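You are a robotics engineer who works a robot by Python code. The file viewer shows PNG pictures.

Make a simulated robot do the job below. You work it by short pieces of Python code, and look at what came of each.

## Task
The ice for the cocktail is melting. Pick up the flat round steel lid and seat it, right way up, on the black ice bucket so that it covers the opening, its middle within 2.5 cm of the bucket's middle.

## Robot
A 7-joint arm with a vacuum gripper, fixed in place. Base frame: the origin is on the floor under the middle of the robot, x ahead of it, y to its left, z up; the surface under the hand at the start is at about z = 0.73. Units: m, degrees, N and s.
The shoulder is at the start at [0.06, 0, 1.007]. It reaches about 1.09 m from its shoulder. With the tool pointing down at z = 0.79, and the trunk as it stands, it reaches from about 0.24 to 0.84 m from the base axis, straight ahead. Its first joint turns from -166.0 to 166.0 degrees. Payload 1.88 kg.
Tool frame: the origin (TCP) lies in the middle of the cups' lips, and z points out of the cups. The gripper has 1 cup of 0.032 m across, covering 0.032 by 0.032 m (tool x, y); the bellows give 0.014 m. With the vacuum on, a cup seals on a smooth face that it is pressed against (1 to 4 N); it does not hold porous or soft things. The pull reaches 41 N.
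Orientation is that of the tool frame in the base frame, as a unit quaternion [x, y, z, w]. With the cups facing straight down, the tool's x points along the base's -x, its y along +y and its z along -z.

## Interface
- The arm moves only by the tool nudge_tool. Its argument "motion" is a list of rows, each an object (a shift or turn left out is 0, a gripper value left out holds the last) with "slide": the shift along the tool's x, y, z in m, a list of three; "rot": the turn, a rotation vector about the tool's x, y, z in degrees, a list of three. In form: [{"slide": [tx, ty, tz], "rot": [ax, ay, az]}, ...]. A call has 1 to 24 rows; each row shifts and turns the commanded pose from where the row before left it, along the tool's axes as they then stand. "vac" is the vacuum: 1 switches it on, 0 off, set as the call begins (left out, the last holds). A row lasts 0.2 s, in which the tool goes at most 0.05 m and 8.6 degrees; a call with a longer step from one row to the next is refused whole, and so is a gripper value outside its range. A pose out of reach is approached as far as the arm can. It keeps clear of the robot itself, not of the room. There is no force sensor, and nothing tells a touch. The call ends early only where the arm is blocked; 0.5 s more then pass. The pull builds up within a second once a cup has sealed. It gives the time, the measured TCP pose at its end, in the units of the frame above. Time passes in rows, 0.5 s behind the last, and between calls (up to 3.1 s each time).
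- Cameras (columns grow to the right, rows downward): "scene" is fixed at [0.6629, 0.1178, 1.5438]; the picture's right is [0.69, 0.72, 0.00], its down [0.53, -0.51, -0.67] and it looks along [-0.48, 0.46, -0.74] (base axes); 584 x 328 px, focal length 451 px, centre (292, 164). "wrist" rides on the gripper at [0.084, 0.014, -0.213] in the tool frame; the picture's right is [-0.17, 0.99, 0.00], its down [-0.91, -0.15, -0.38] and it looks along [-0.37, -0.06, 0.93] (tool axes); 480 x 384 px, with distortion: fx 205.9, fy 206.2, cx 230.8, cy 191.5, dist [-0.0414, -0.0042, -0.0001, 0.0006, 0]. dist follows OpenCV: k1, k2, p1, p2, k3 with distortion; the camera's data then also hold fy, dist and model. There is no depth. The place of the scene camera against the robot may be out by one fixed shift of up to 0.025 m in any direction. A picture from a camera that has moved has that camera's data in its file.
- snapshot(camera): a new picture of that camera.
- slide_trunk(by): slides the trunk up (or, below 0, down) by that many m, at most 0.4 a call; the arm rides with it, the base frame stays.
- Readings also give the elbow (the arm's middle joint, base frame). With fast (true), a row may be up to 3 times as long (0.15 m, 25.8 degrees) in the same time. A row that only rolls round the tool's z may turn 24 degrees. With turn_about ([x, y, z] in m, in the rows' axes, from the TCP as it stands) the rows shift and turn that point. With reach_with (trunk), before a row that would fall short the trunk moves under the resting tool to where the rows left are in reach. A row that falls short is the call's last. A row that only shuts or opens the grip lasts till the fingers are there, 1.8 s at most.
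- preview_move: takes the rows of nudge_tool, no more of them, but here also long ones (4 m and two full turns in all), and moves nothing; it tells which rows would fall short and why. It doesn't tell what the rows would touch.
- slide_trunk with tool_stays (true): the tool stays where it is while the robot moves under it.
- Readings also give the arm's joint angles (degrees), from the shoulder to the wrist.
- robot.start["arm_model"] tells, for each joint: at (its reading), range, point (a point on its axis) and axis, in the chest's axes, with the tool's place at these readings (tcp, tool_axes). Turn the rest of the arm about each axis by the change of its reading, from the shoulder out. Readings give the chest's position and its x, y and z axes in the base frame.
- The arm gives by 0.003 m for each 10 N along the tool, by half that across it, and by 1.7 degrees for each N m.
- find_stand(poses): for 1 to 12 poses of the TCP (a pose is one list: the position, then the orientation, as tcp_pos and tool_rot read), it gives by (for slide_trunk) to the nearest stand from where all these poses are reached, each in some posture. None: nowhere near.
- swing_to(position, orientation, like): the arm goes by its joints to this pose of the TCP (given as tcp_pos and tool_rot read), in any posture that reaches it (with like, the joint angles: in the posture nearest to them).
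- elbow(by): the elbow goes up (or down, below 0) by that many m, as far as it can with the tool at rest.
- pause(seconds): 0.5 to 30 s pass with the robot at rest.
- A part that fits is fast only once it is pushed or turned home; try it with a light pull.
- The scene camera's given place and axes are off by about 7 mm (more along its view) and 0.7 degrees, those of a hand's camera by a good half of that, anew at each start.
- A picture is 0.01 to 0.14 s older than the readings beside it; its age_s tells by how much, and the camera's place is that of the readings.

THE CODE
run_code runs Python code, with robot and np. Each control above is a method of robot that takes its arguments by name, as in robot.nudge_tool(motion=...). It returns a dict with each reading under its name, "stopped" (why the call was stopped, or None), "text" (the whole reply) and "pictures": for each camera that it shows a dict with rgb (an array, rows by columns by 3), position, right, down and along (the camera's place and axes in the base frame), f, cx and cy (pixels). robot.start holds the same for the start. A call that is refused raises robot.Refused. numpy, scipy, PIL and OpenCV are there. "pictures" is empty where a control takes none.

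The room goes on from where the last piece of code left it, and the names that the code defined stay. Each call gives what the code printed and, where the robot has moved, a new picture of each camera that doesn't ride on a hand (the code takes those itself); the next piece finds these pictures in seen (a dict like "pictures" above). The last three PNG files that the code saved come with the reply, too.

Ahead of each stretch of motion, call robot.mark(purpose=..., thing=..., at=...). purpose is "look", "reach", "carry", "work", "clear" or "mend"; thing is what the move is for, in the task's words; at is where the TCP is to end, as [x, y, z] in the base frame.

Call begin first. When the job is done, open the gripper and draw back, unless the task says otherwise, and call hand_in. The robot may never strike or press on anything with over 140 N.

Request:
begin()

```text
The code runs in /workdir/runs/start0.
t: 0.0
tcp_pos: [-0.0623, 0.387, 1.1076]
tool_rot: [0.0, 1.0, 0.0, 0.0]
joint angles: [-107.5, -12.6, 19.9, 85.2, -33.6, 106.0, 74.0]
elbow: [0.0533, 0.0178, 1.393]
trunk travel left (down, up): [-0.45, 0.14]
chest position: [-0.0005, 0.001, 1.0066]
chest axes: [[1.0, -0.0004, 0.0006], [0.0004, 1.0, -0.0008], [-0.0006, 0.0008, 1.0]]
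at 0 s; pictures: scene
```

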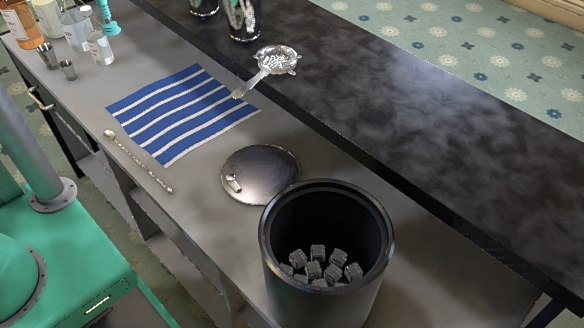

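```python
from PIL import Image
import cv2
print({k:v for k,v in robot.start.items() if k not in('pictures',)})
s=robot.snapshot(camera='scene')
w=robot.snapshot(camera='wrist')
for r in (s,w):
    for k,p in r['pictures'].items():
        print(k,{a:b for a,b in p.items() if a!='rgb'})
S=s['pictures']['scene'];W=w['pictures']['wrist']
Image.fromarray(S['rgb']).resize((1752,984),Image.LANCZOS).save('s.png')
Image.fromarray(S['rgb'][125:328,200:420]).resize((1320,1218),Image.LANCZOS).save('s2.png')
Image.fromarray(W['rgb']).resize((1200,960),Image.LANCZOS).save('w.png')
```

```text
{'stopped': None, 'text': 't: 0.0\ntcp_pos: [-0.0623, 0.387, 1.1076]\ntool_rot: [0.0, 1.0, 0.0, 0.0]\njoint angles: [-107.5, -12.6, 19.9, 85.2, -33.6, 106.0, 74.0]\nelbow: [0.0533, 0.0178, 1.393]\ntrunk travel left (down, up): [-0.45, 0.14]\nchest position: [-0.0005, 0.001, 1.0066]\nchest axes: [[1.0, -0.0004, 0.0006], [0.0004, 1.0, -0.0008], [-0.0006, 0.0008, 1.0]]', 't': 0.0, 'tcp_pos': [-0.0623, 0.387, 1.1076], 'tool_rot': [0.0, 1.0, 0.0, 0.0], 'joint angles': [-107.5, -12.6, 19.9, 85.2, -33.6, 106.0, 74.0], 'elbow': [0.0533, 0.0178, 1.393], 'trunk travel left (down, up)': [-0.45, 0.14], 'chest position': [-0.0005, 0.001, 1.0066], 'chest axes': [[1.0, -0.0004, 0.0006], [0.0004, 1.0, -0.0008], [-0.0006, 0.0008, 1.0]], 'arm_model': {'at': [-107.52, -12.63, 19.92, 85.23, -33.56, 105.97, 73.98], 'range': [[-164.0, 164.0], [-84.0, 118.0], [-26.0, 95.0], [2.0, 147.0], [-164.0, 164.0], [-164.0, 164.0], [-172.0, 172.0]], 'point': [[0.0605, -0.0007, -0.1725], [0.0606, -0.0008, 0.0006], [0.0738, -0.0424, 0.194], [0.0545, 0.0188, 0.3857], [0.0172, 0.1371, 0.4199], [-0.0611, 0.3849, 0.4088], [-0.0611, 0.3849, 0.3388]], 'axis': [[-0.0006, 0.0008, -1.0], [-0.9536, -0.3011, 0.0003], [-0.9536, -0.3011, 0.0003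], [-0.9536, -0.3011, 0.0003], [-0.3008, 0.9527, -0.0428], [-0.8325, 0.2397, -0.4995], [-0.0006, 0.0008, -1.0]], 'slides': [False, False, False, False, False, False, False], 'tcp': [-0.0612, 0.3851, 0.1028], 'tool_axes': [[-1.0, 0.0004, 0.0006], [0.0004, 1.0, 0.0008], [-0.0006, 0.0008, -1.0]]}}
scene {'position': array([0.6629, 0.1178, 1.5438]), 'right': array([0.6928, 0.7212, 0.    ]), 'down': array([ 0.5348, -0.5137, -0.6709]), 'along': array([-0.4838,  0.4648, -0.7416]), 'f': 450.6, 'cx': 292.0, 'cy': 164.0, 'age_s': 0.05}
wrist {'position': array([-0.1464,  0.4026,  1.3207]), 'right': array([ 0.1674,  0.9859, -0.0015]), 'down': array([ 0.9141, -0.1546,  0.3748]), 'along': array([ 0.3693, -0.0642, -0.9271]), 'f': 205.9, 'cx': 230.8, 'cy': 191.5, 'fy': 206.2, 'dist': array([-0.0414, -0.0042, -0.0001,  0.0006,  0.    ]), 'model': 'radial', 'age_s': 0.017}
at 0 s; pictures: s.png, s2.png, w.png
```

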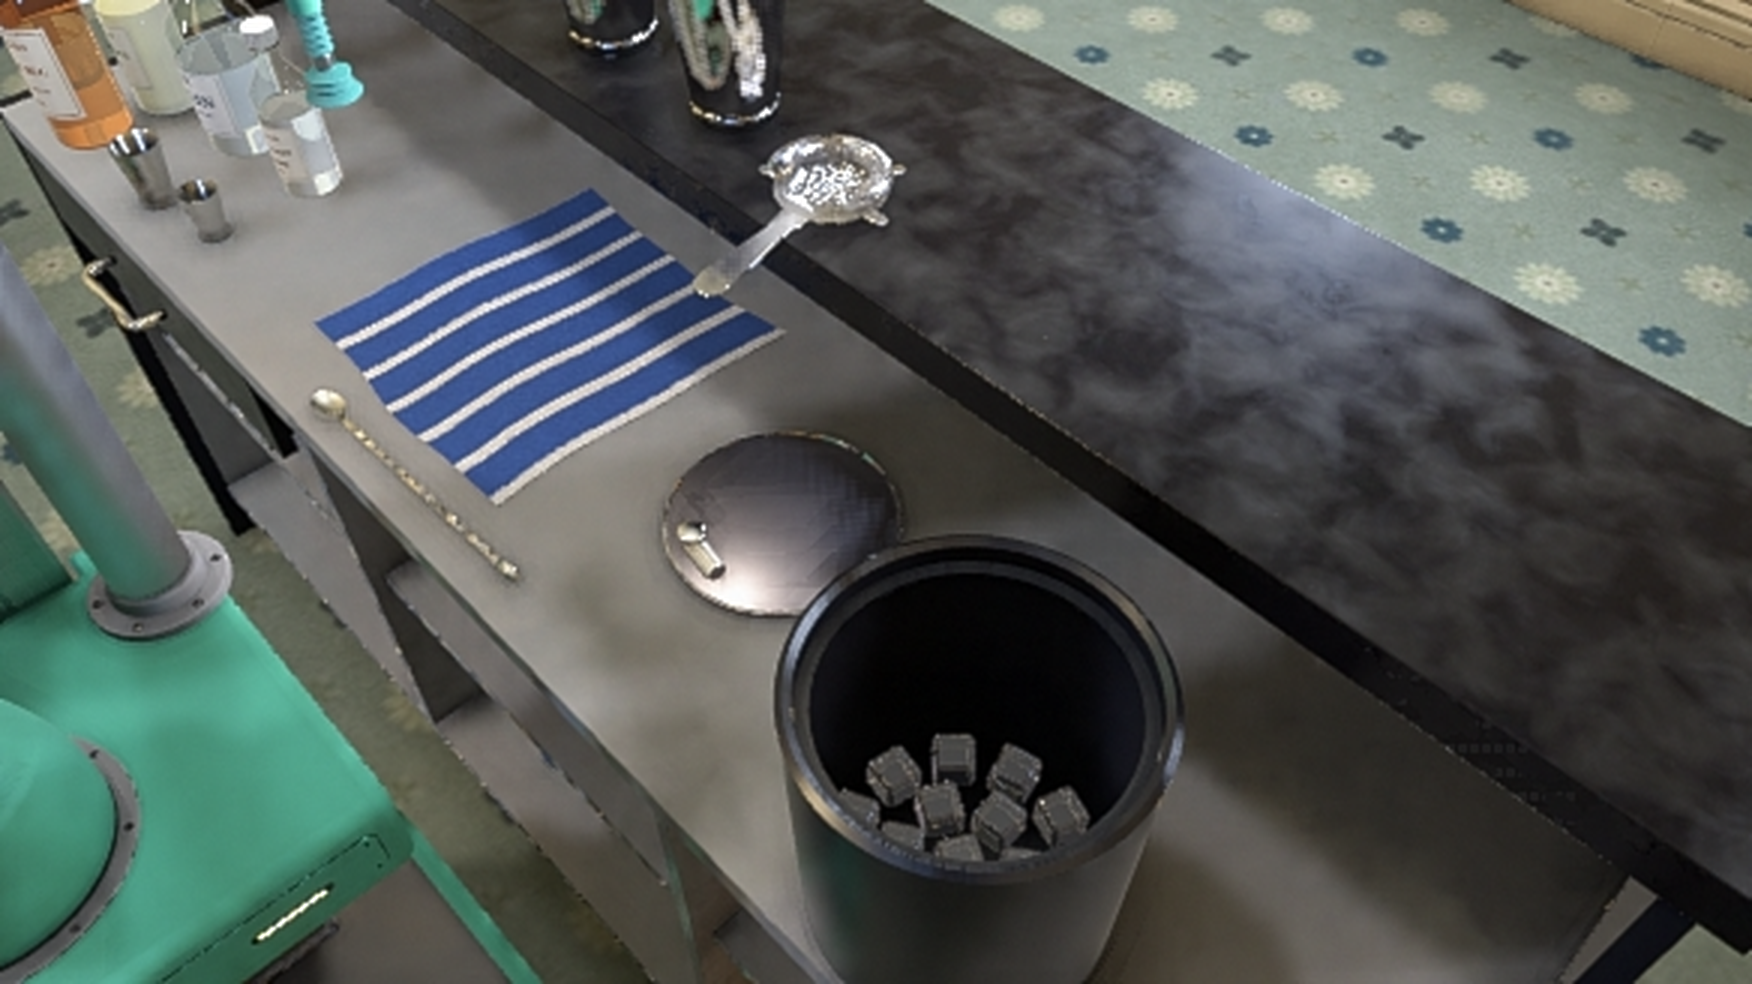

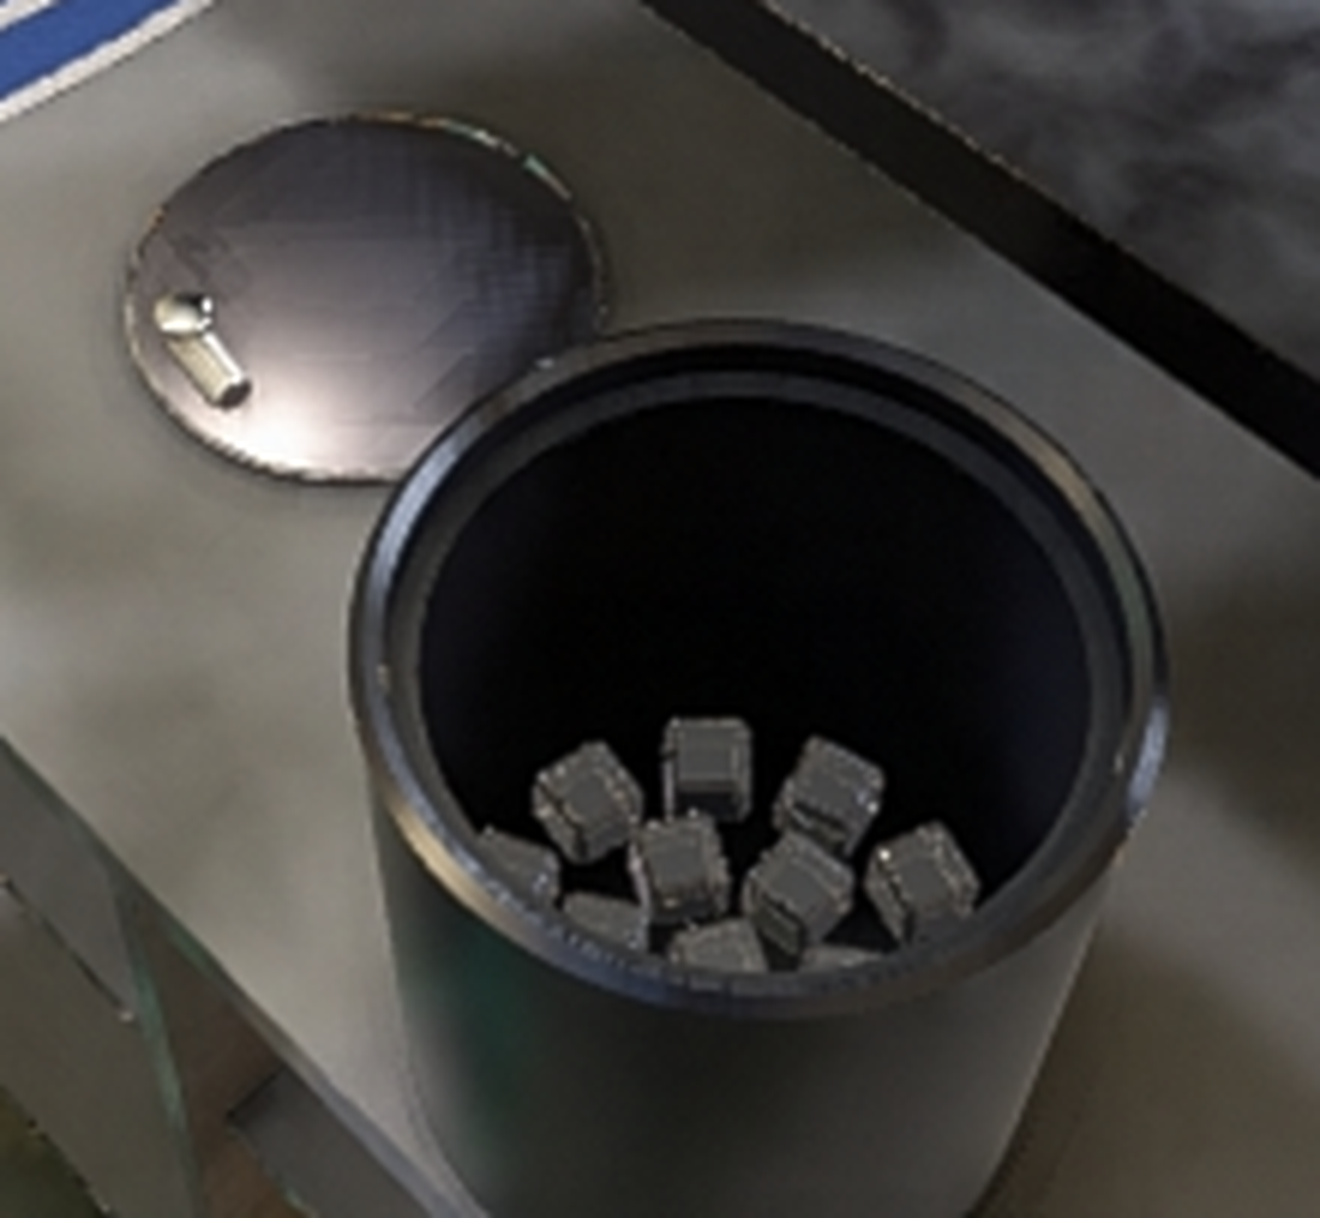

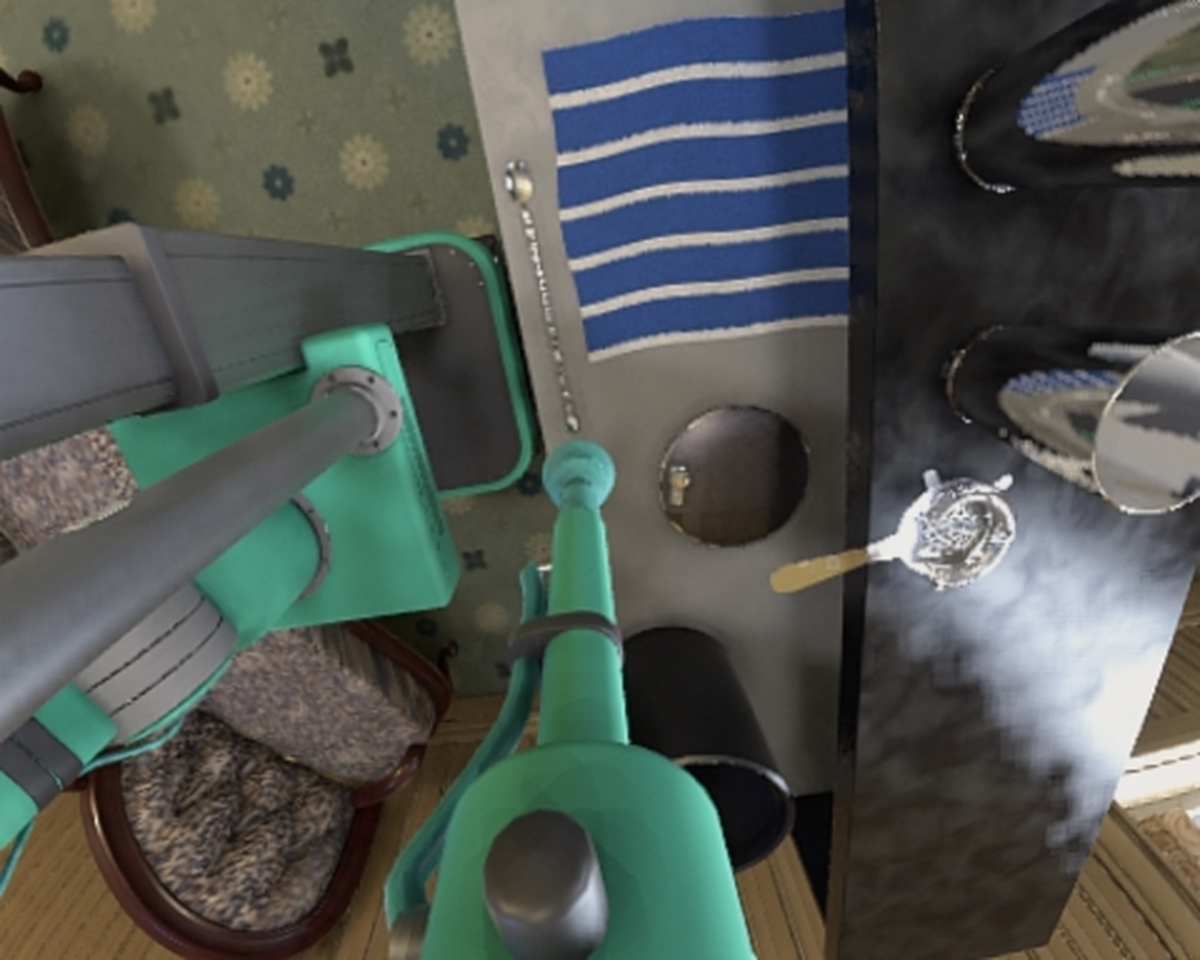

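```python
def ray(P,u,v):
    if 'dist' in P and P.get('dist') is not None:
        K=np.array([[P['f'],0,P['cx']],[0,P['fy'],P['cy']],[0,0,1]])
        x,y=cv2.undistortPoints(np.array([[[u,v]]],float),K,np.array(P['dist'],float))[0,0]
    else:
        x,y=(u-P['cx'])/P['f'],(v-P['cy'])/P['f']
    d=x*np.array(P['right'])+y*np.array(P['down'])+np.array(P['along'])
    return np.array(P['position']),d/np.linalg.norm(d)
def onz(P,u,v,z):
    o,d=ray(P,u,v);return o+d*(z-o[2])/d[2]
def proj(P,X):
    X=np.atleast_2d(X)-P['position']
    x=X@P['right']/(X@P['along']);y=X@P['down']/(X@P['along'])
    if 'dist' in P and P.get('dist') is not None:
        k1,k2,p1,p2,k3=P['dist'];r2=x*x+y*y;g=1+k1*r2+k2*r2*r2+k3*r2**3
        x,y=x*g+2*p1*x*y+p2*(r2+2*x*x),y*g+p1*(r2+2*y*y)+2*p2*x*y
        return np.c_[P['f']*x+P['cx'],P['fy']*y+P['cy']]
    return np.c_[P['f']*x+P['cx'],P['f']*y+P['cy']]
def tri(obs):
    A=np.zeros((3,3));b=np.zeros(3)
    for P,u,v in obs:
        o,d=ray(P,u,v);M=np.eye(3)-np.outer(d,d);A+=M;b+=M@o
    X=np.linalg.solve(A,b)
    return X,[round(float(np.linalg.norm(np.cross(X-ray(*o)[0],ray(*o)[1]))),4) for o in obs]
def crop(P,x0,y0,x1,y1,k,name,g=1.0):
    im=P['rgb'][y0:y1,x0:x1].astype(float)/255
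    im=(im**g*255).astype(np.uint8)
    Image.fromarray(im).resize(((x1-x0)*k,(y1-y0)*k),Image.BICUBIC).save(name)
crop(W,230,130,410,360,5,'w2.png',0.7)
crop(S,210,130,310,215,12,'s2.png',0.8)
# rough triangulation
print('lid',tri([(S,782/3,522/3),(W,734/2.5,475/2.5)]))
print('towel corner',tri([(S,497/3,503/3),(W,590/2.5,361/2.5)]))
print('towel corner2',tri([(S,315/3,323/3),(W,542/2.5,51/2.5)]))
print('spoon',tri([(S,327/3,404/3),(W,518/2.5,182/2.5)]))
print('spoon end',tri([(S,511/3,571/3),(W,573/2.5,423/2.5)]))
print('strainer',tri([(S,832/3,178/3),(W,958/2.5,532/2.5)]))
print('strainer handle',tri([(S,700/3,290/3),(W,774/2.5,582/2.5)]))
print('tcp in scene',proj(S,robot.start['tcp_pos']),'in wrist',proj(W,robot.start['tcp_pos']))
```

```text
lid (array([0.11068549, 0.54878715, 0.74063418]), [0.0026, 0.0026])
towel corner (array([-0.0545402 ,  0.3969193 ,  0.74712577]), [0.0037, 0.0037])
towel corner2 (array([-0.34205281,  0.39782749,  0.75343345]), [0.0045, 0.0045])
spoon (array([-0.23933566,  0.35425455,  0.75458967]), [0.0048, 0.0048])
spoon end (array([0.01174187, 0.36629063, 0.74754172]), [0.0039, 0.0039])
strainer (array([0.0706083 , 0.64572284, 0.99445602]), [0.0015, 0.0015])
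strainer handle (array([0.09417373, 0.51061331, 0.98685765]), [0.0034, 0.0034])
tcp in scene [[118.24918419  32.40475581]] in wrist [[229.91942275 190.97709553]]
at 0 s; pictures: w2.png, s2.png
```

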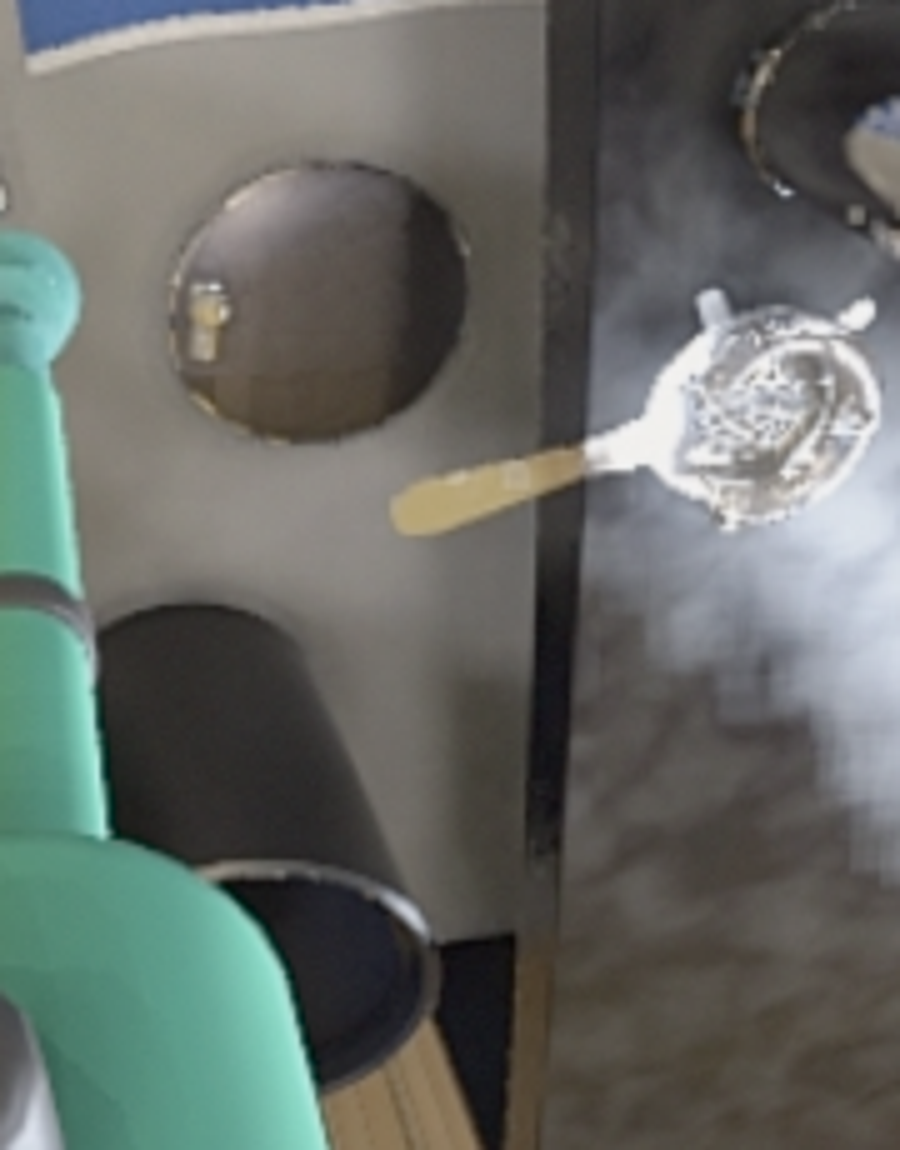

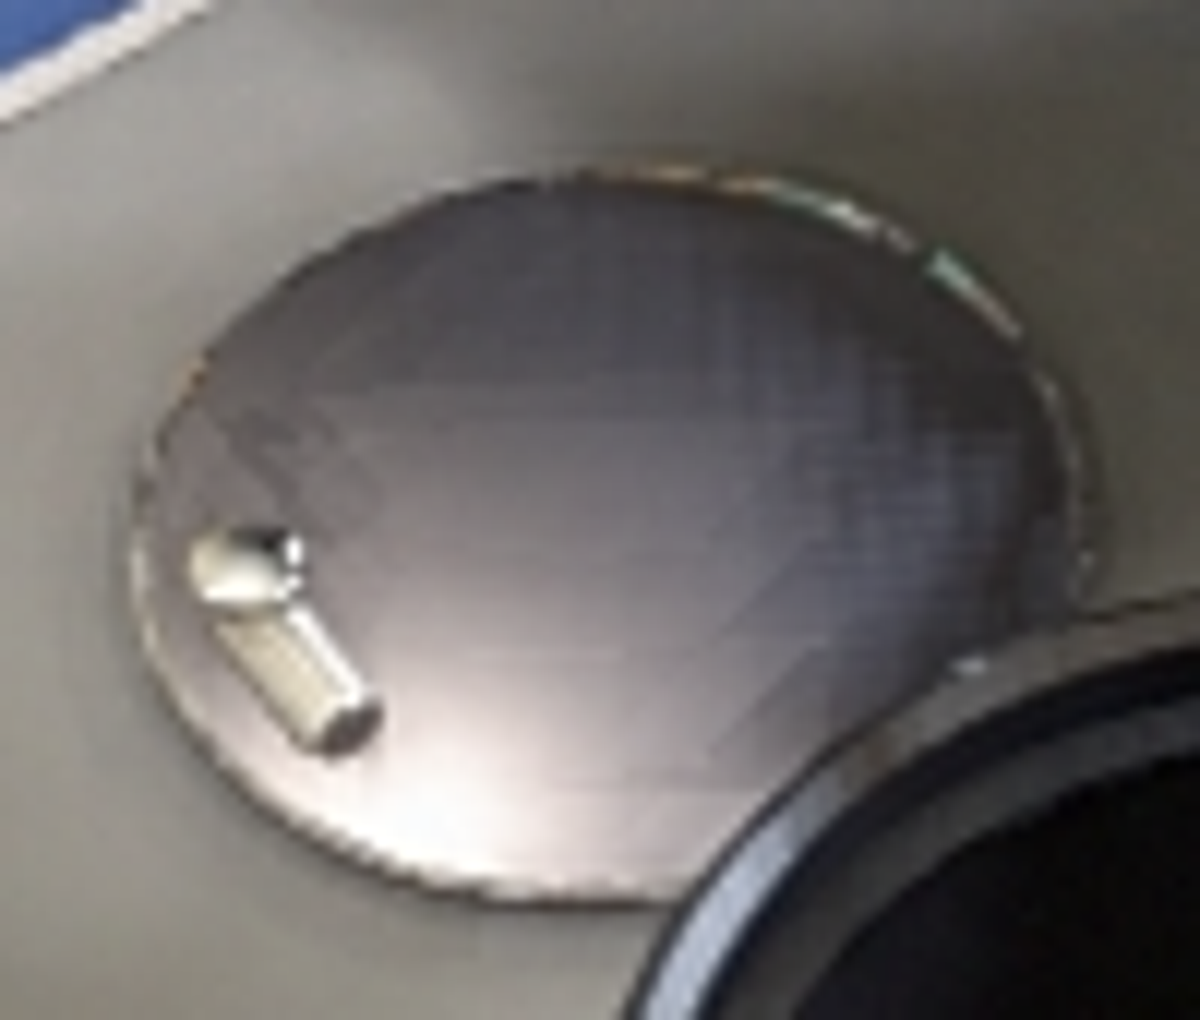

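```python
# average several stills to lower the grain
def avg(cam,n=8):
    ps=[robot.snapshot(camera=cam)['pictures'][cam] for _ in range(n)]
    P=dict(ps[-1]);P['rgb']=np.mean([p['rgb'].astype(float) for p in ps],0).round().astype(np.uint8);return P
S=avg('scene');W=avg('wrist')
def cropg(P,x0,y0,x1,y1,k,name,g=1.0,step=10,pts=None):
    im=P['rgb'][y0:y1,x0:x1].astype(float)/255
    im=(im**g*255).astype(np.uint8)
    im=np.array(Image.fromarray(im).resize(((x1-x0)*k,(y1-y0)*k),Image.BICUBIC))
    for x in range((x0+step-1)//step*step,x1,step):
        X=int((x-x0+.5)*k);cv2.line(im,(X,0),(X,8),(255,255,0),1);cv2.putText(im,str(x),(X-12,22),0,0.42,(255,255,0),1)
    for y in range((y0+step-1)//step*step,y1,step):
        Y=int((y-y0+.5)*k);cv2.line(im,(0,Y),(8,Y),(255,255,0),1);cv2.putText(im,str(y),(10,Y+4),0,0.42,(255,255,0),1)
    if pts is not None:
        for u,v in pts:
            if np.isfinite(u) and np.isfinite(v) and abs(u)<5000 and abs(v)<5000: cv2.circle(im,(int((u-x0+.5)*k),int((v-y0+.5)*k)),2,(255,0,0),-1)
    Image.fromarray(im).save(name)
cropg(S,80,0,320,200,7,'a.png',0.8)
cropg(W,190,0,420,260,6,'b.png',0.8)
cropg(W,255,170,295,215,24,'c.png',0.8,5)
```

```text
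at 0 s; pictures: a.png, b.png, c.png
```

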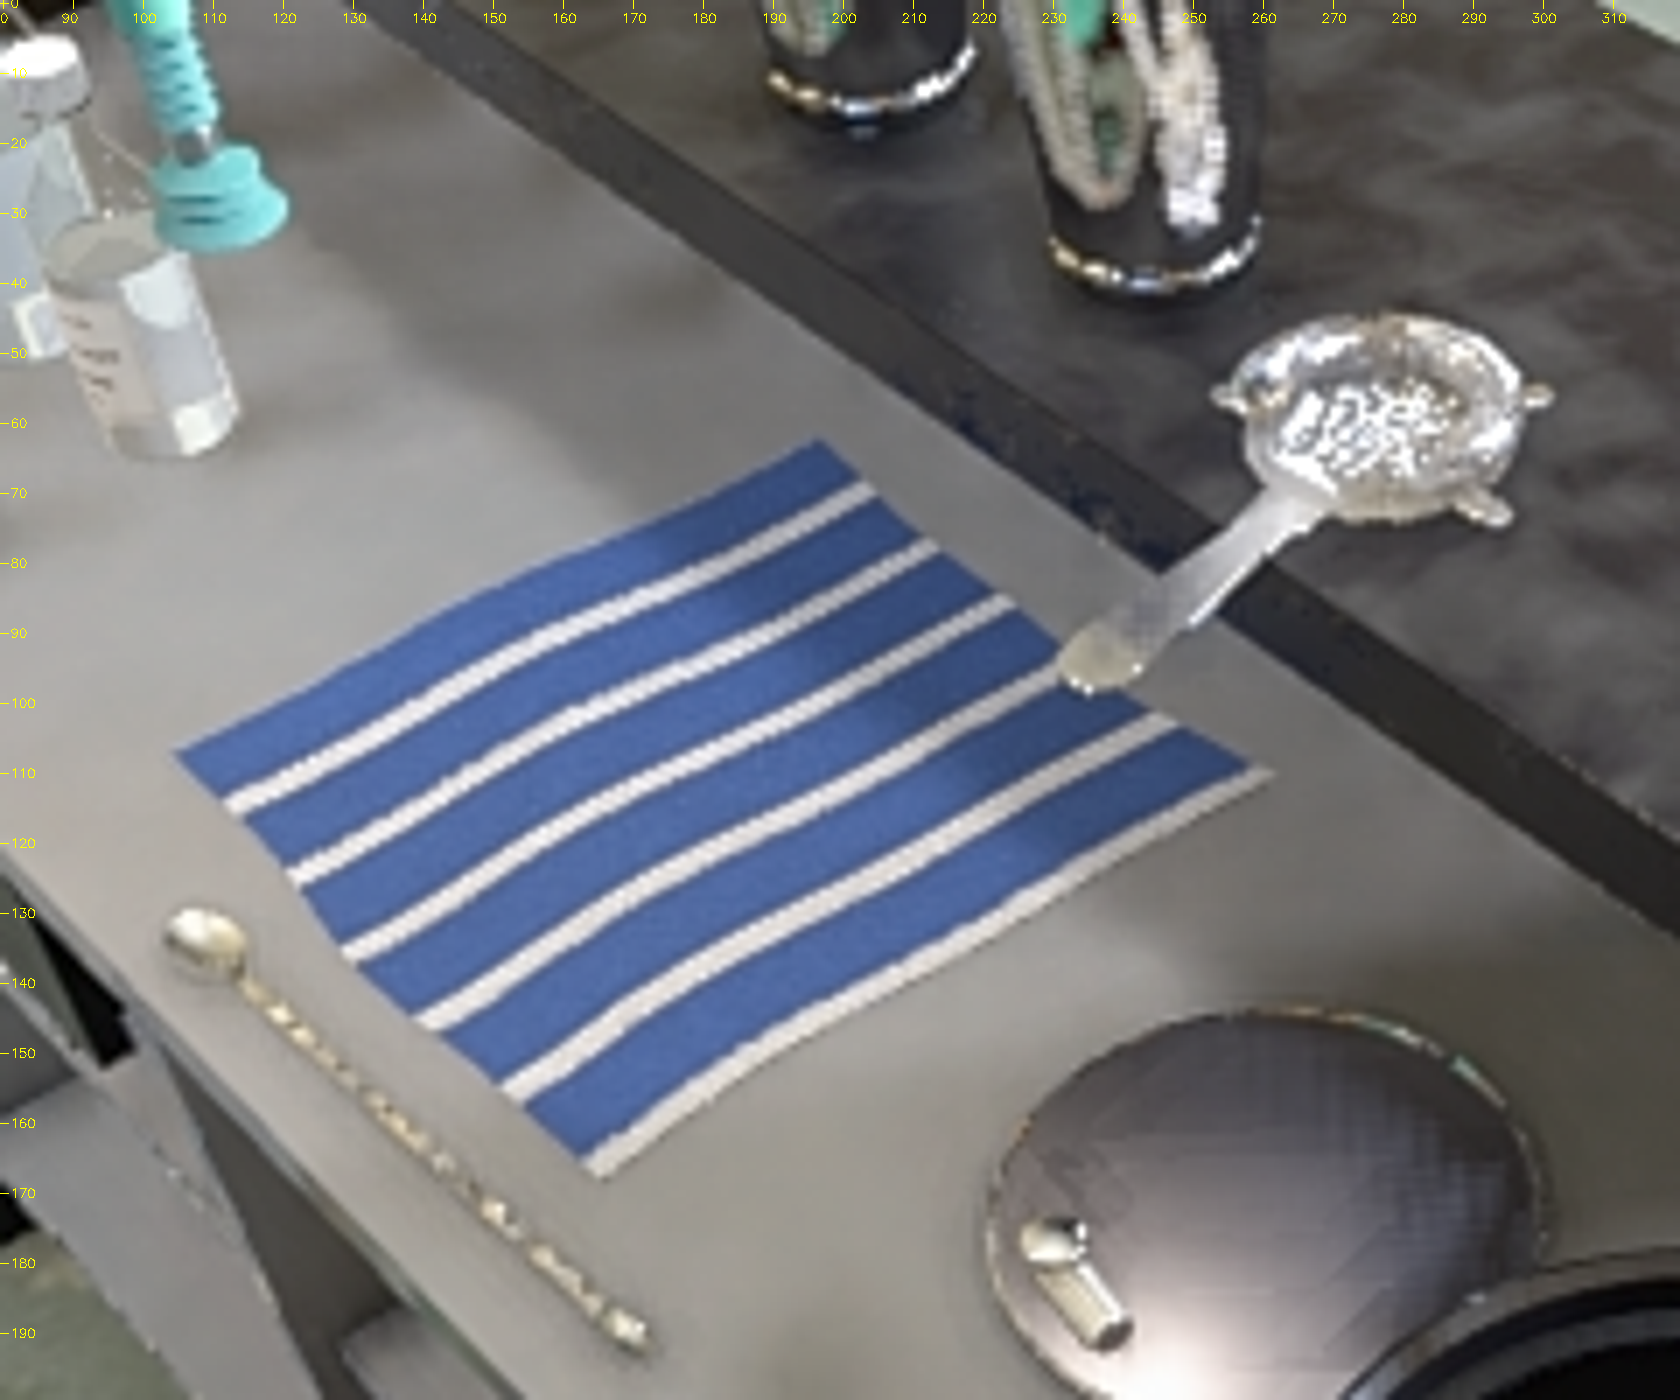

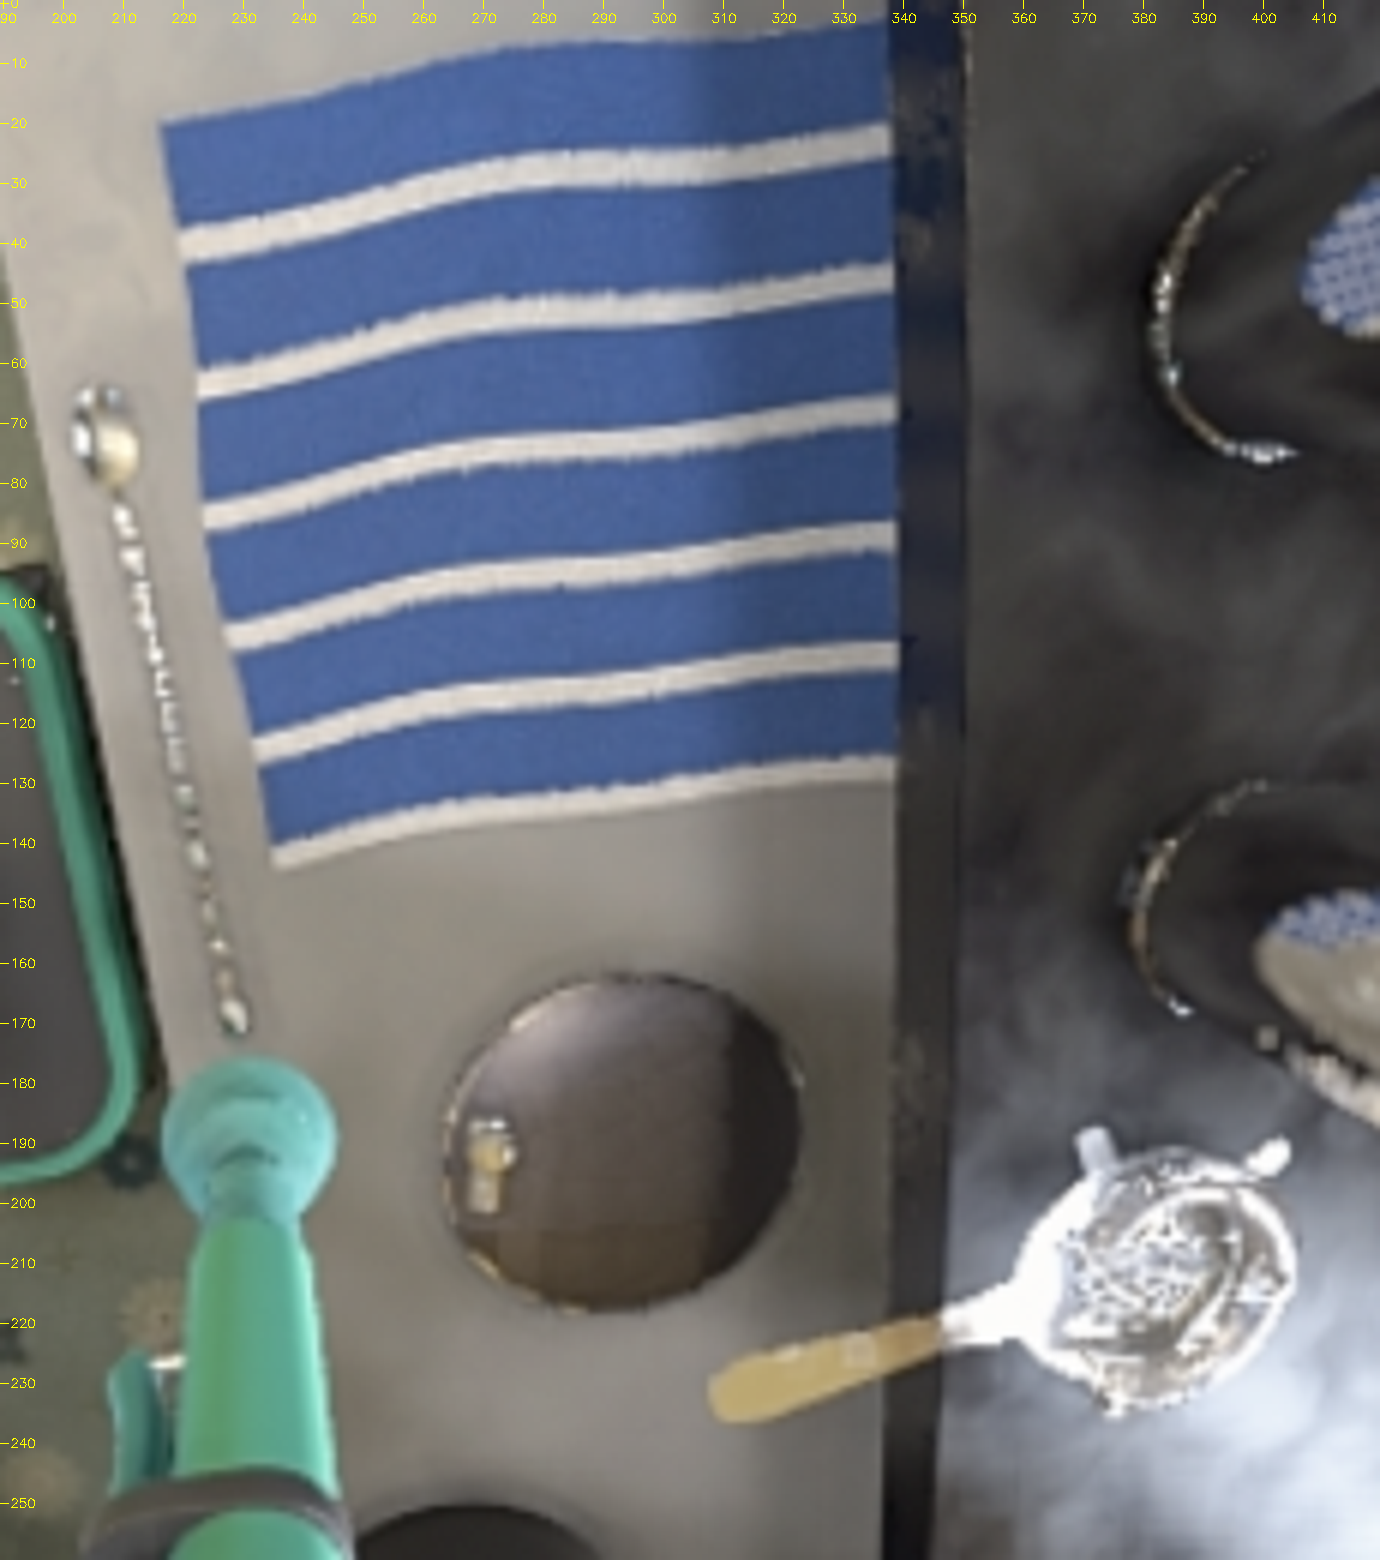

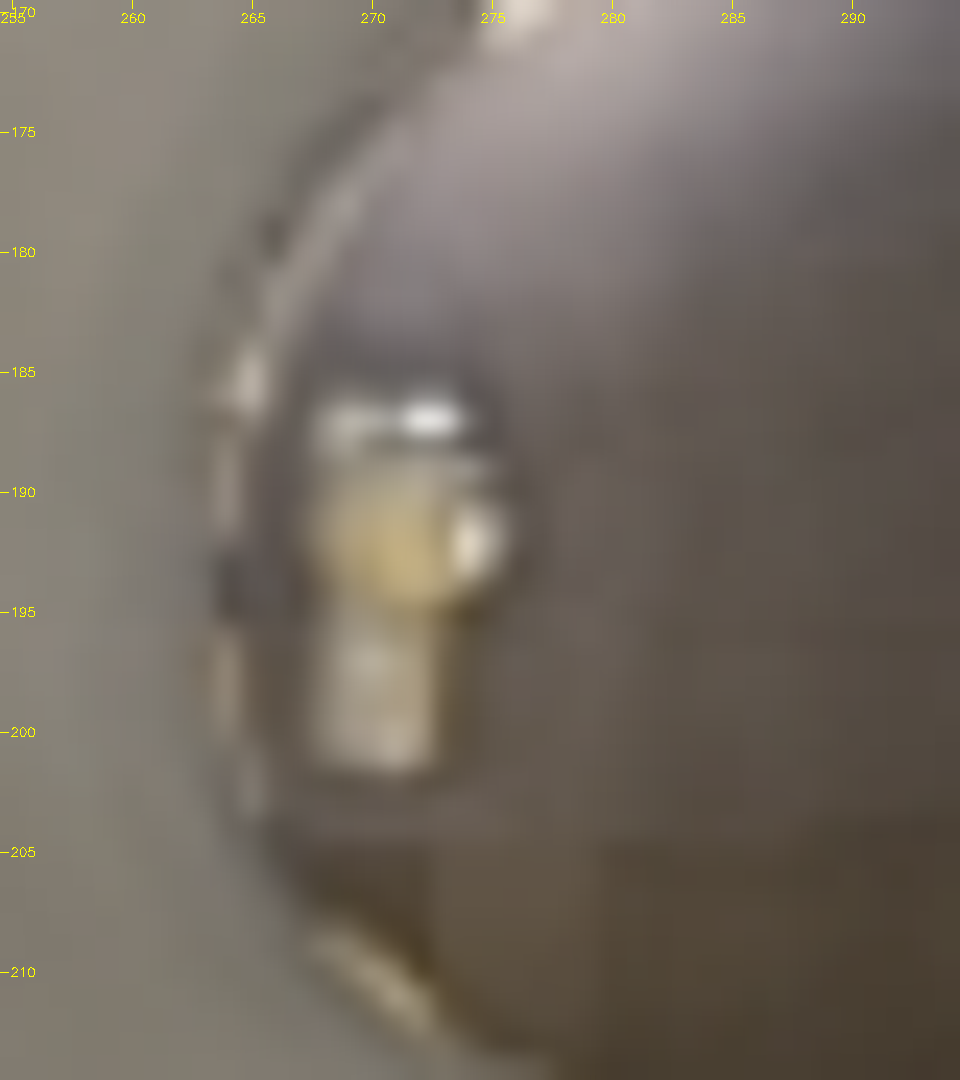

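```python
from scipy.optimize import least_squares
from scipy.spatial.transform import Rotation as Rot
def sa(X,Y): return (X/7-.5+80,Y/7-.5)
def wb(X,Y): return (X/6-.5+190,Y/6-.5)
pairs={
't0':(sa(173,753),wb(160,125),1),
't1':(sa(231,810),wb(181,249),1),
't2':(sa(292,882),wb(197,387),1),
't3':(sa(346,955),wb(204,520),1),
't4':(sa(425,1025),wb(228,640),1),
't5':(sa(508,1095),wb(254,752),1),
't6':(sa(600,1180),wb(276,871),1),
'spoon':(sa(205,945),wb(105,438),0),
'spend':(sa(628,1330),wb(234,1016),0),
'tip':(sa(1082,680),wb(712,1402),0),
'pr1':(sa(1218,397),wb(1092,1135),0),
'ball':(sa(1055,1243),wb(493,1150),0),
}
def adj(P,d,r):
    Q=dict(P);R=Rot.from_rotvec(r).as_matrix()
    Q['position']=np.array(P['position'])+d
    for k in('right','down','along'):Q[k]=R@np.array(P[k])
    return Q
names=list(pairs)
X0=np.array([tri([(S,*pairs[n][0]),(W,*pairs[n][1])])[0] for n in names])
tcp0=np.array(robot.start['tcp_pos'])
def res(p):
    S2=adj(S,p[0:3],p[3:6]);W2=adj(W,p[6:9],p[9:12]);zt=p[12];X=p[13:].reshape(-1,3);r=[]
    for n,x in zip(names,X):
        a,b,t=pairs[n];sg=0.5 if t else 1.0
        r+=list((proj(S2,x)[0]-a)/sg)+list((proj(W2,x)[0]-b)/sg)
        if t:r.append((x[2]-zt-0.002)/0.002)
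    r+=list((proj(S2,tcp0)[0]-sa(222,214))/0.7)
    r+=list((proj(W2,tcp0)[0]-wb(249,1142))/0.7)
    r+=list(p[0:3]/0.014)+list(p[3:6]/np.radians(.5))+list(p[6:9]/0.003)+list(p[9:12]/np.radians(.3))+[(zt-0.73)/0.006]
    return np.array(r)
o=least_squares(res,np.r_[np.zeros(12),0.73,X0.ravel()])
p=o.x;print(o.cost,p[0:3],np.degrees(p[3:6]),p[6:9],np.degrees(p[9:12]),p[12])
for n,x in zip(names,p[13:].reshape(-1,3)):print(n,x.round(4))
S2=adj(S,p[0:3],p[3:6]);W2=adj(W,p[6:9],p[9:12]);cal=p[:13].copy()
print(np.round(o.fun,1))
cropg(S,210,135,410,328,7,'a.png',0.6)
cropg(W,235,235,345,360,10,'b.png',0.5)
```

```text
3.267491025714482 [0.00481978 0.00910758 0.00386321] [-0.38213247 -0.50474241 -0.05476296] [ 0.00049793 -0.00134208  0.00160718] [ 0.12187627  0.00265938 -0.06196019] 0.7345320020968662
t0 [-0.3464  0.4009  0.7374]
t1 [-0.3031  0.4012  0.7368]
t2 [-0.2531  0.3983  0.7362]
t3 [-0.2031  0.3922  0.7373]
t4 [-0.1538  0.3942  0.7366]
t5 [-0.1048  0.3974  0.7362]
t6 [-0.0499  0.3988  0.7357]
spoon [-0.2405  0.3571  0.7402]
spend [0.0149 0.3677 0.7392]
tip [0.1034 0.5143 0.9802]
pr1 [0.0278 0.6307 0.9802]
ball [0.0973 0.4822 0.7598]
[ 0.   0.5  0.1 -0.2  0.5 -0.1  0.2  0.1 -0.1  0.1  0.  -0.2 -0.1  0.1
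 -0.2  0.2  0.3 -0.1 -0.2  0.4 -0.1  0.1  0.1 -0.   0.1 -0.1 -0.1  0.
  0.1 -0.2 -0.2 -0.2  0.1  0.3 -0.4  0.  -0.  -0.  -0.  -0.1  0.   0.1
  0.  -0.4  0.4  0.5  0.1  0.3 -0.4 -0.3 -0.1  0.  -0.  -0.  -0.   0.4
 -0.5 -0.4  0.1  0.3  0.7  0.3 -0.8 -1.  -0.1  0.2 -0.4  0.5  0.4  0.
 -0.2  0.8]
at 0 s; pictures: a.png, b.png
```

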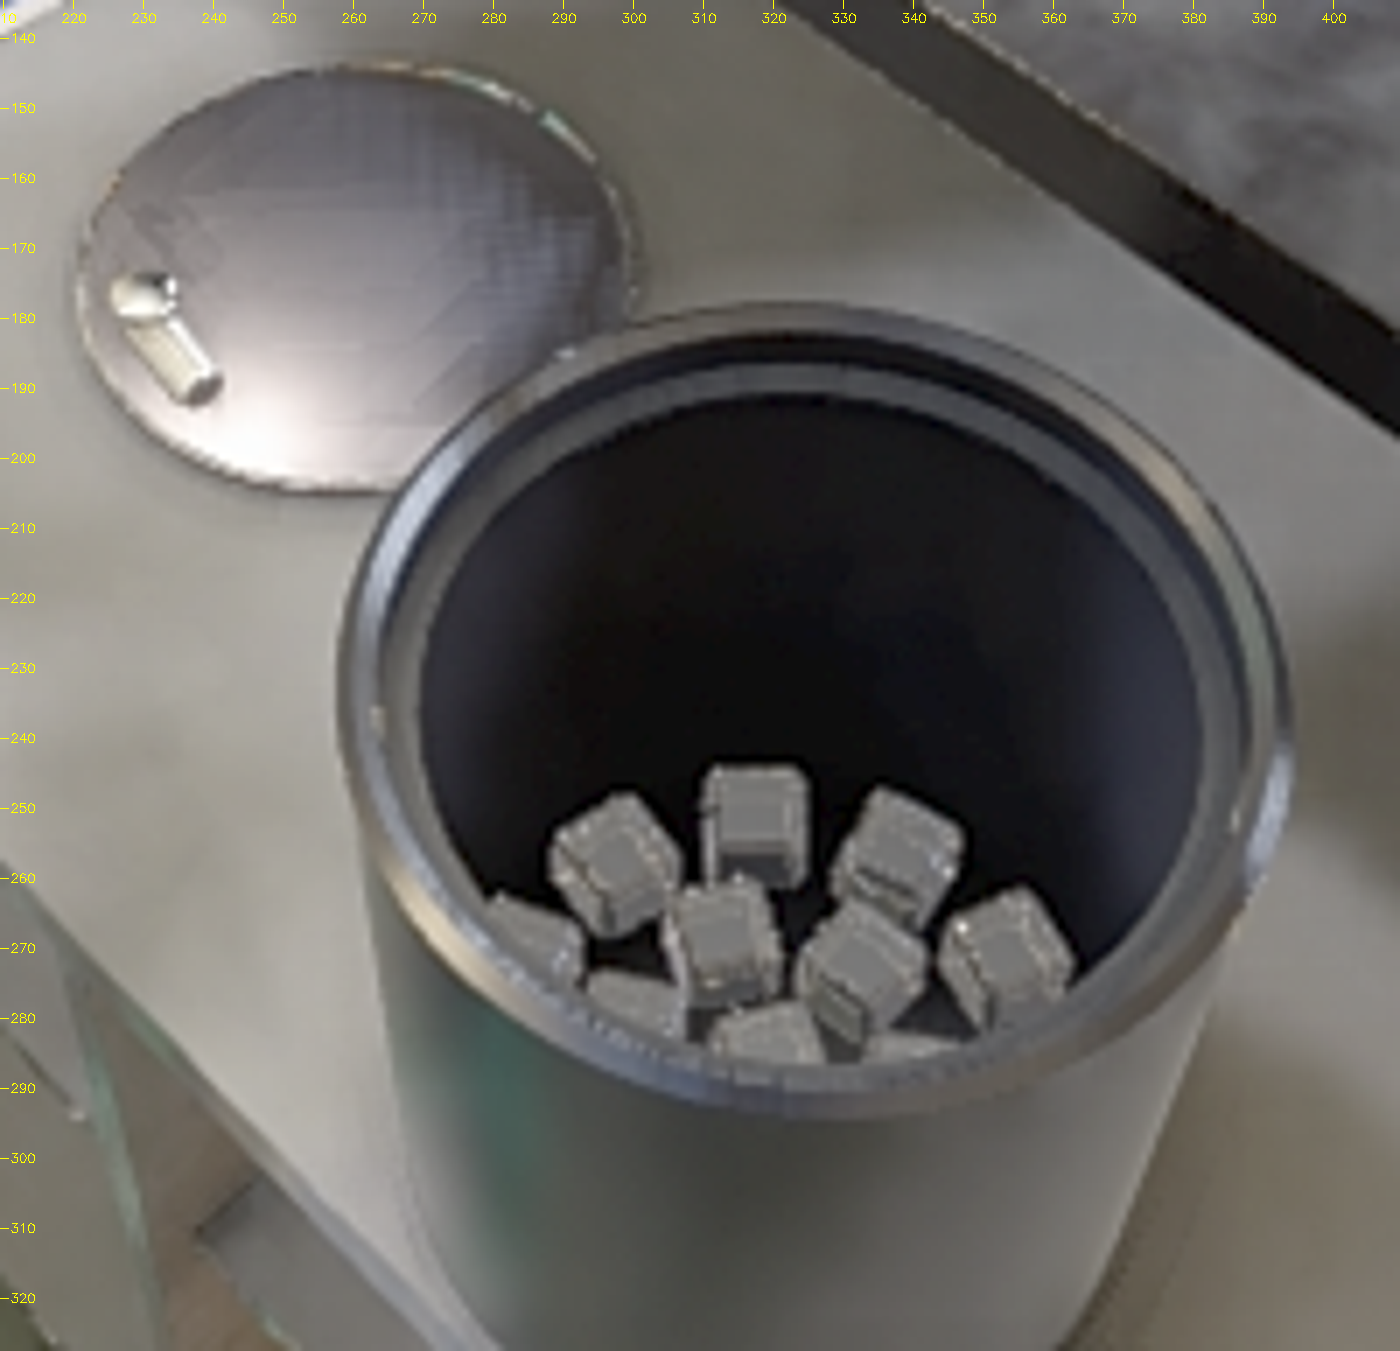

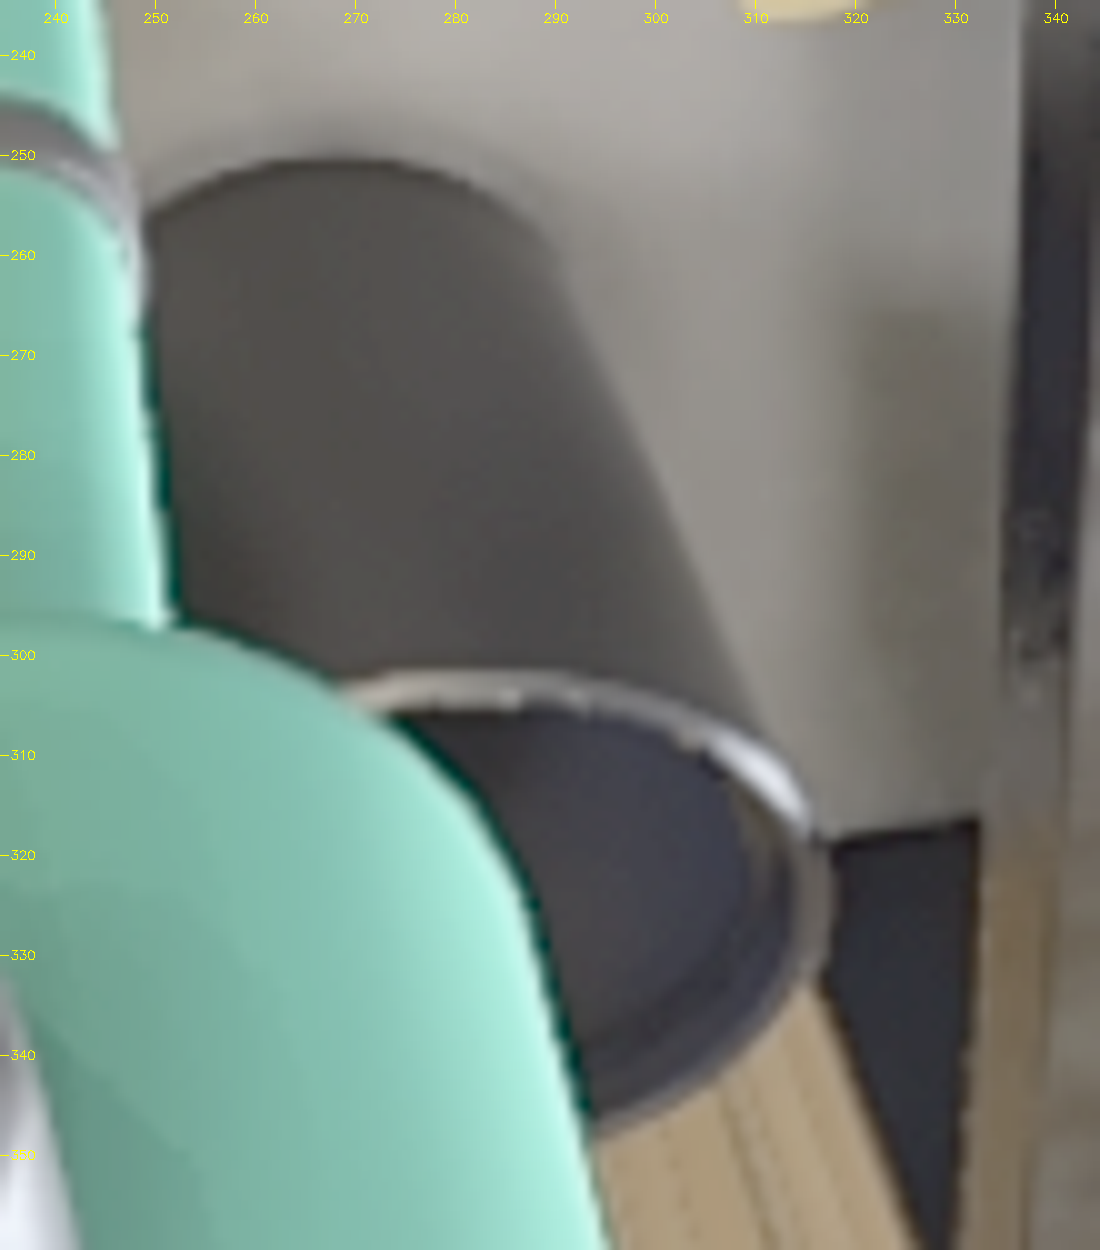

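```python
def sc(X,Y): return (X/7-.5+210,Y/7-.5+135)
def wc(X,Y): return (X/10-.5+235,Y/10-.5+235)
lidS=[sc(*q) for q in [(77,280),(88,220),(115,175),(170,122),(250,80),(330,63),(400,61),(480,78),(560,118),(612,175),(638,240),(640,290),(90,345),(130,405),(200,455),(280,485),(360,494)]]
lidW=[wb(*q) for q in [(443,1150),(455,1085),(490,1035),(545,990),(620,970),(700,980),(760,1015),(797,1070),(803,1130),(785,1200),(740,1260),(680,1298),(600,1315),(530,1302),(475,1262),(448,1205)]]
rimS=[sc(*q) for q in [(337,690),(350,600),(395,500),(470,412),(560,350),(660,313),(780,299),(900,312),(1020,355),(1130,425),(1220,525),(1275,635),(1296,750),(1280,850),(1220,955),(1120,1045),(1000,1098),(850,1119),(700,1102),(570,1050),(460,975),(385,880),(348,780)]]
rimW=[wc(*q) for q in [(345,682),(420,671),(500,668),(600,677),(700,703),(770,745),(815,810),(836,890),(826,965),(780,1035),(700,1095),(605,1137)]]
baseW=[wc(*q) for q in [(155,212),(220,176),(290,158),(350,156),(420,168),(480,192),(525,225)]]
def fitc(obs,x0,zfix=None):
    def f(p):
        z=p[2] if zfix is None else zfix;r=[]
        for P,pts in obs:
            for u,v in pts:
                X=onz(P,u,v,z);r.append(np.hypot(*(X[:2]-p[:2]))-p[3])
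        return r
    o=least_squares(f,x0);return o.x.round(4),np.std(o.fun).round(4)
print('lid',fitc([(S2,lidS),(W2,lidW)],[.11,.55,.74,.09]))
print('rim',fitc([(S2,rimS),(W2,rimW)],[.4,.45,.97,.1]))
print('base',fitc([(W2,baseW)],[.4,.45,.735,.1],0.735))
ledge_in=[sc(*q) for q in [(420,690),(440,590),(500,505),(600,435),(700,402),(790,393),(900,410),(1020,465),(1120,550),(1180,650),(1203,760),(1180,860),(1120,940)]]
ledge_out=[sc(*q) for q in [(382,660),(410,565),(480,475),(590,402),(700,370),(790,362),(900,376),(1020,425),(1130,505),(1205,610),(1240,740)]]
rim_in=[sc(*q) for q in [(378,640),(410,540),(480,450),(580,380),(690,342),(790,333),(900,346),(1020,392),(1130,470),(1210,580),(1252,720),(1200,890),(1080,1000),(950,1050),(800,1064),(690,1045),(590,1000),(490,930)]]
for z in (0.95,0.96,0.97,0.98):
    print(z,[fitc([(S2,q)],[.4,.45,z,.1],z)[0] for q in(rim_in,ledge_out,ledge_in)])
# bar edge: lines along x
def fitline(obs):
    def f(p):
        r=[]
        for P,pts in obs:
            for u,v in pts:
                X=onz(P,u,v,p[1]);r.append(X[1]-p[0]-p[2]*X[0])
        return r
    o=least_squares(f,[.6,.97,0]);return o.x.round(4),np.std(o.fun).round(4)
print('bar top edge',fitline([(S2,[sa(455,0),sa(1220,525),sa(1680,850),sc(935,0),sc(1400,340)]),(W2,[wb(970,50),wb(966,600),wb(956,1100),wb(935,1550)])]))
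print('bar low edge',fitline([(S2,[sa(368,0),sa(1155,572),sa(1680,940),sc(790,0),sc(1400,440)]),(W2,[wb(888,50),wb(897,600),wb(893,1100),wb(882,1550)])]))
for q in [(1060,668),(1085,692),(1140,680),(1100,625),(1262,485),(1335,515)]: print(onz(S2,*sa(*q),0.980).round(3))
for q in [(708,1385),(730,1360),(735,1422),(940,1318),(940,1350)]: print(onz(W2,*wb(*q),0.980).round(3))
print('counter edge',[onz(S2,u/3,v/3,0.7345).round(3) for u,v in [(20,135),(470,640),(800,945)]])
```

```text
lid (array([0.119 , 0.5523, 0.7381, 0.0946]), np.float64(0.0017))
rim (array([0.4241, 0.4366, 0.9509, 0.1075]), np.float64(0.0017))
base (array([0.4194, 0.437 , 0.735 , 0.0936]), np.float64(0.0003))
0.95 [array([0.4225, 0.4362, 0.9494, 0.0964]), array([0.4273, 0.4291, 0.8971, 0.0955]), array([0.4282, 0.4283, 0.95  , 0.0868])]
0.96 [array([0.4266, 0.4311, 0.96  , 0.0948]), array([0.4313, 0.424 , 1.031 , 0.0939]), array([0.4322, 0.4232, 0.96  , 0.0853])]
0.97 [array([0.4307, 0.4259, 0.9697, 0.0932]), array([0.4354, 0.419 , 0.97  , 0.0923]), array([0.4362, 0.4182, 0.97  , 0.0839])]
0.98 [array([0.4348, 0.4207, 0.9799, 0.0916]), array([0.4394, 0.4139, 1.123 , 0.0907]), array([0.4402, 0.4131, 0.98  , 0.0824])]
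bar top edge (array([ 0.5882,  0.9801, -0.0024]), np.float64(0.0019))
bar low edge (array([ 0.5797,  0.9589, -0.0043]), np.float64(0.0019))
[0.095 0.515 0.98 ]
[0.108 0.513 0.98 ]
[0.114 0.527 0.98 ]
[0.088 0.534 0.98 ]
[0.071 0.61  0.98 ]
[0.096 0.616 0.98 ]
[0.096 0.512 0.98 ]
[0.088 0.52  0.98 ]
[0.112 0.521 0.98 ]
[0.084 0.587 0.98 ]
[0.097 0.588 0.98 ]
counter edge [array([-0.83 ,  0.326,  0.734]), array([0.048, 0.312, 0.734]), array([0.387, 0.333, 0.734])]
at 0 s; pictures: none, as the robot has not moved
```

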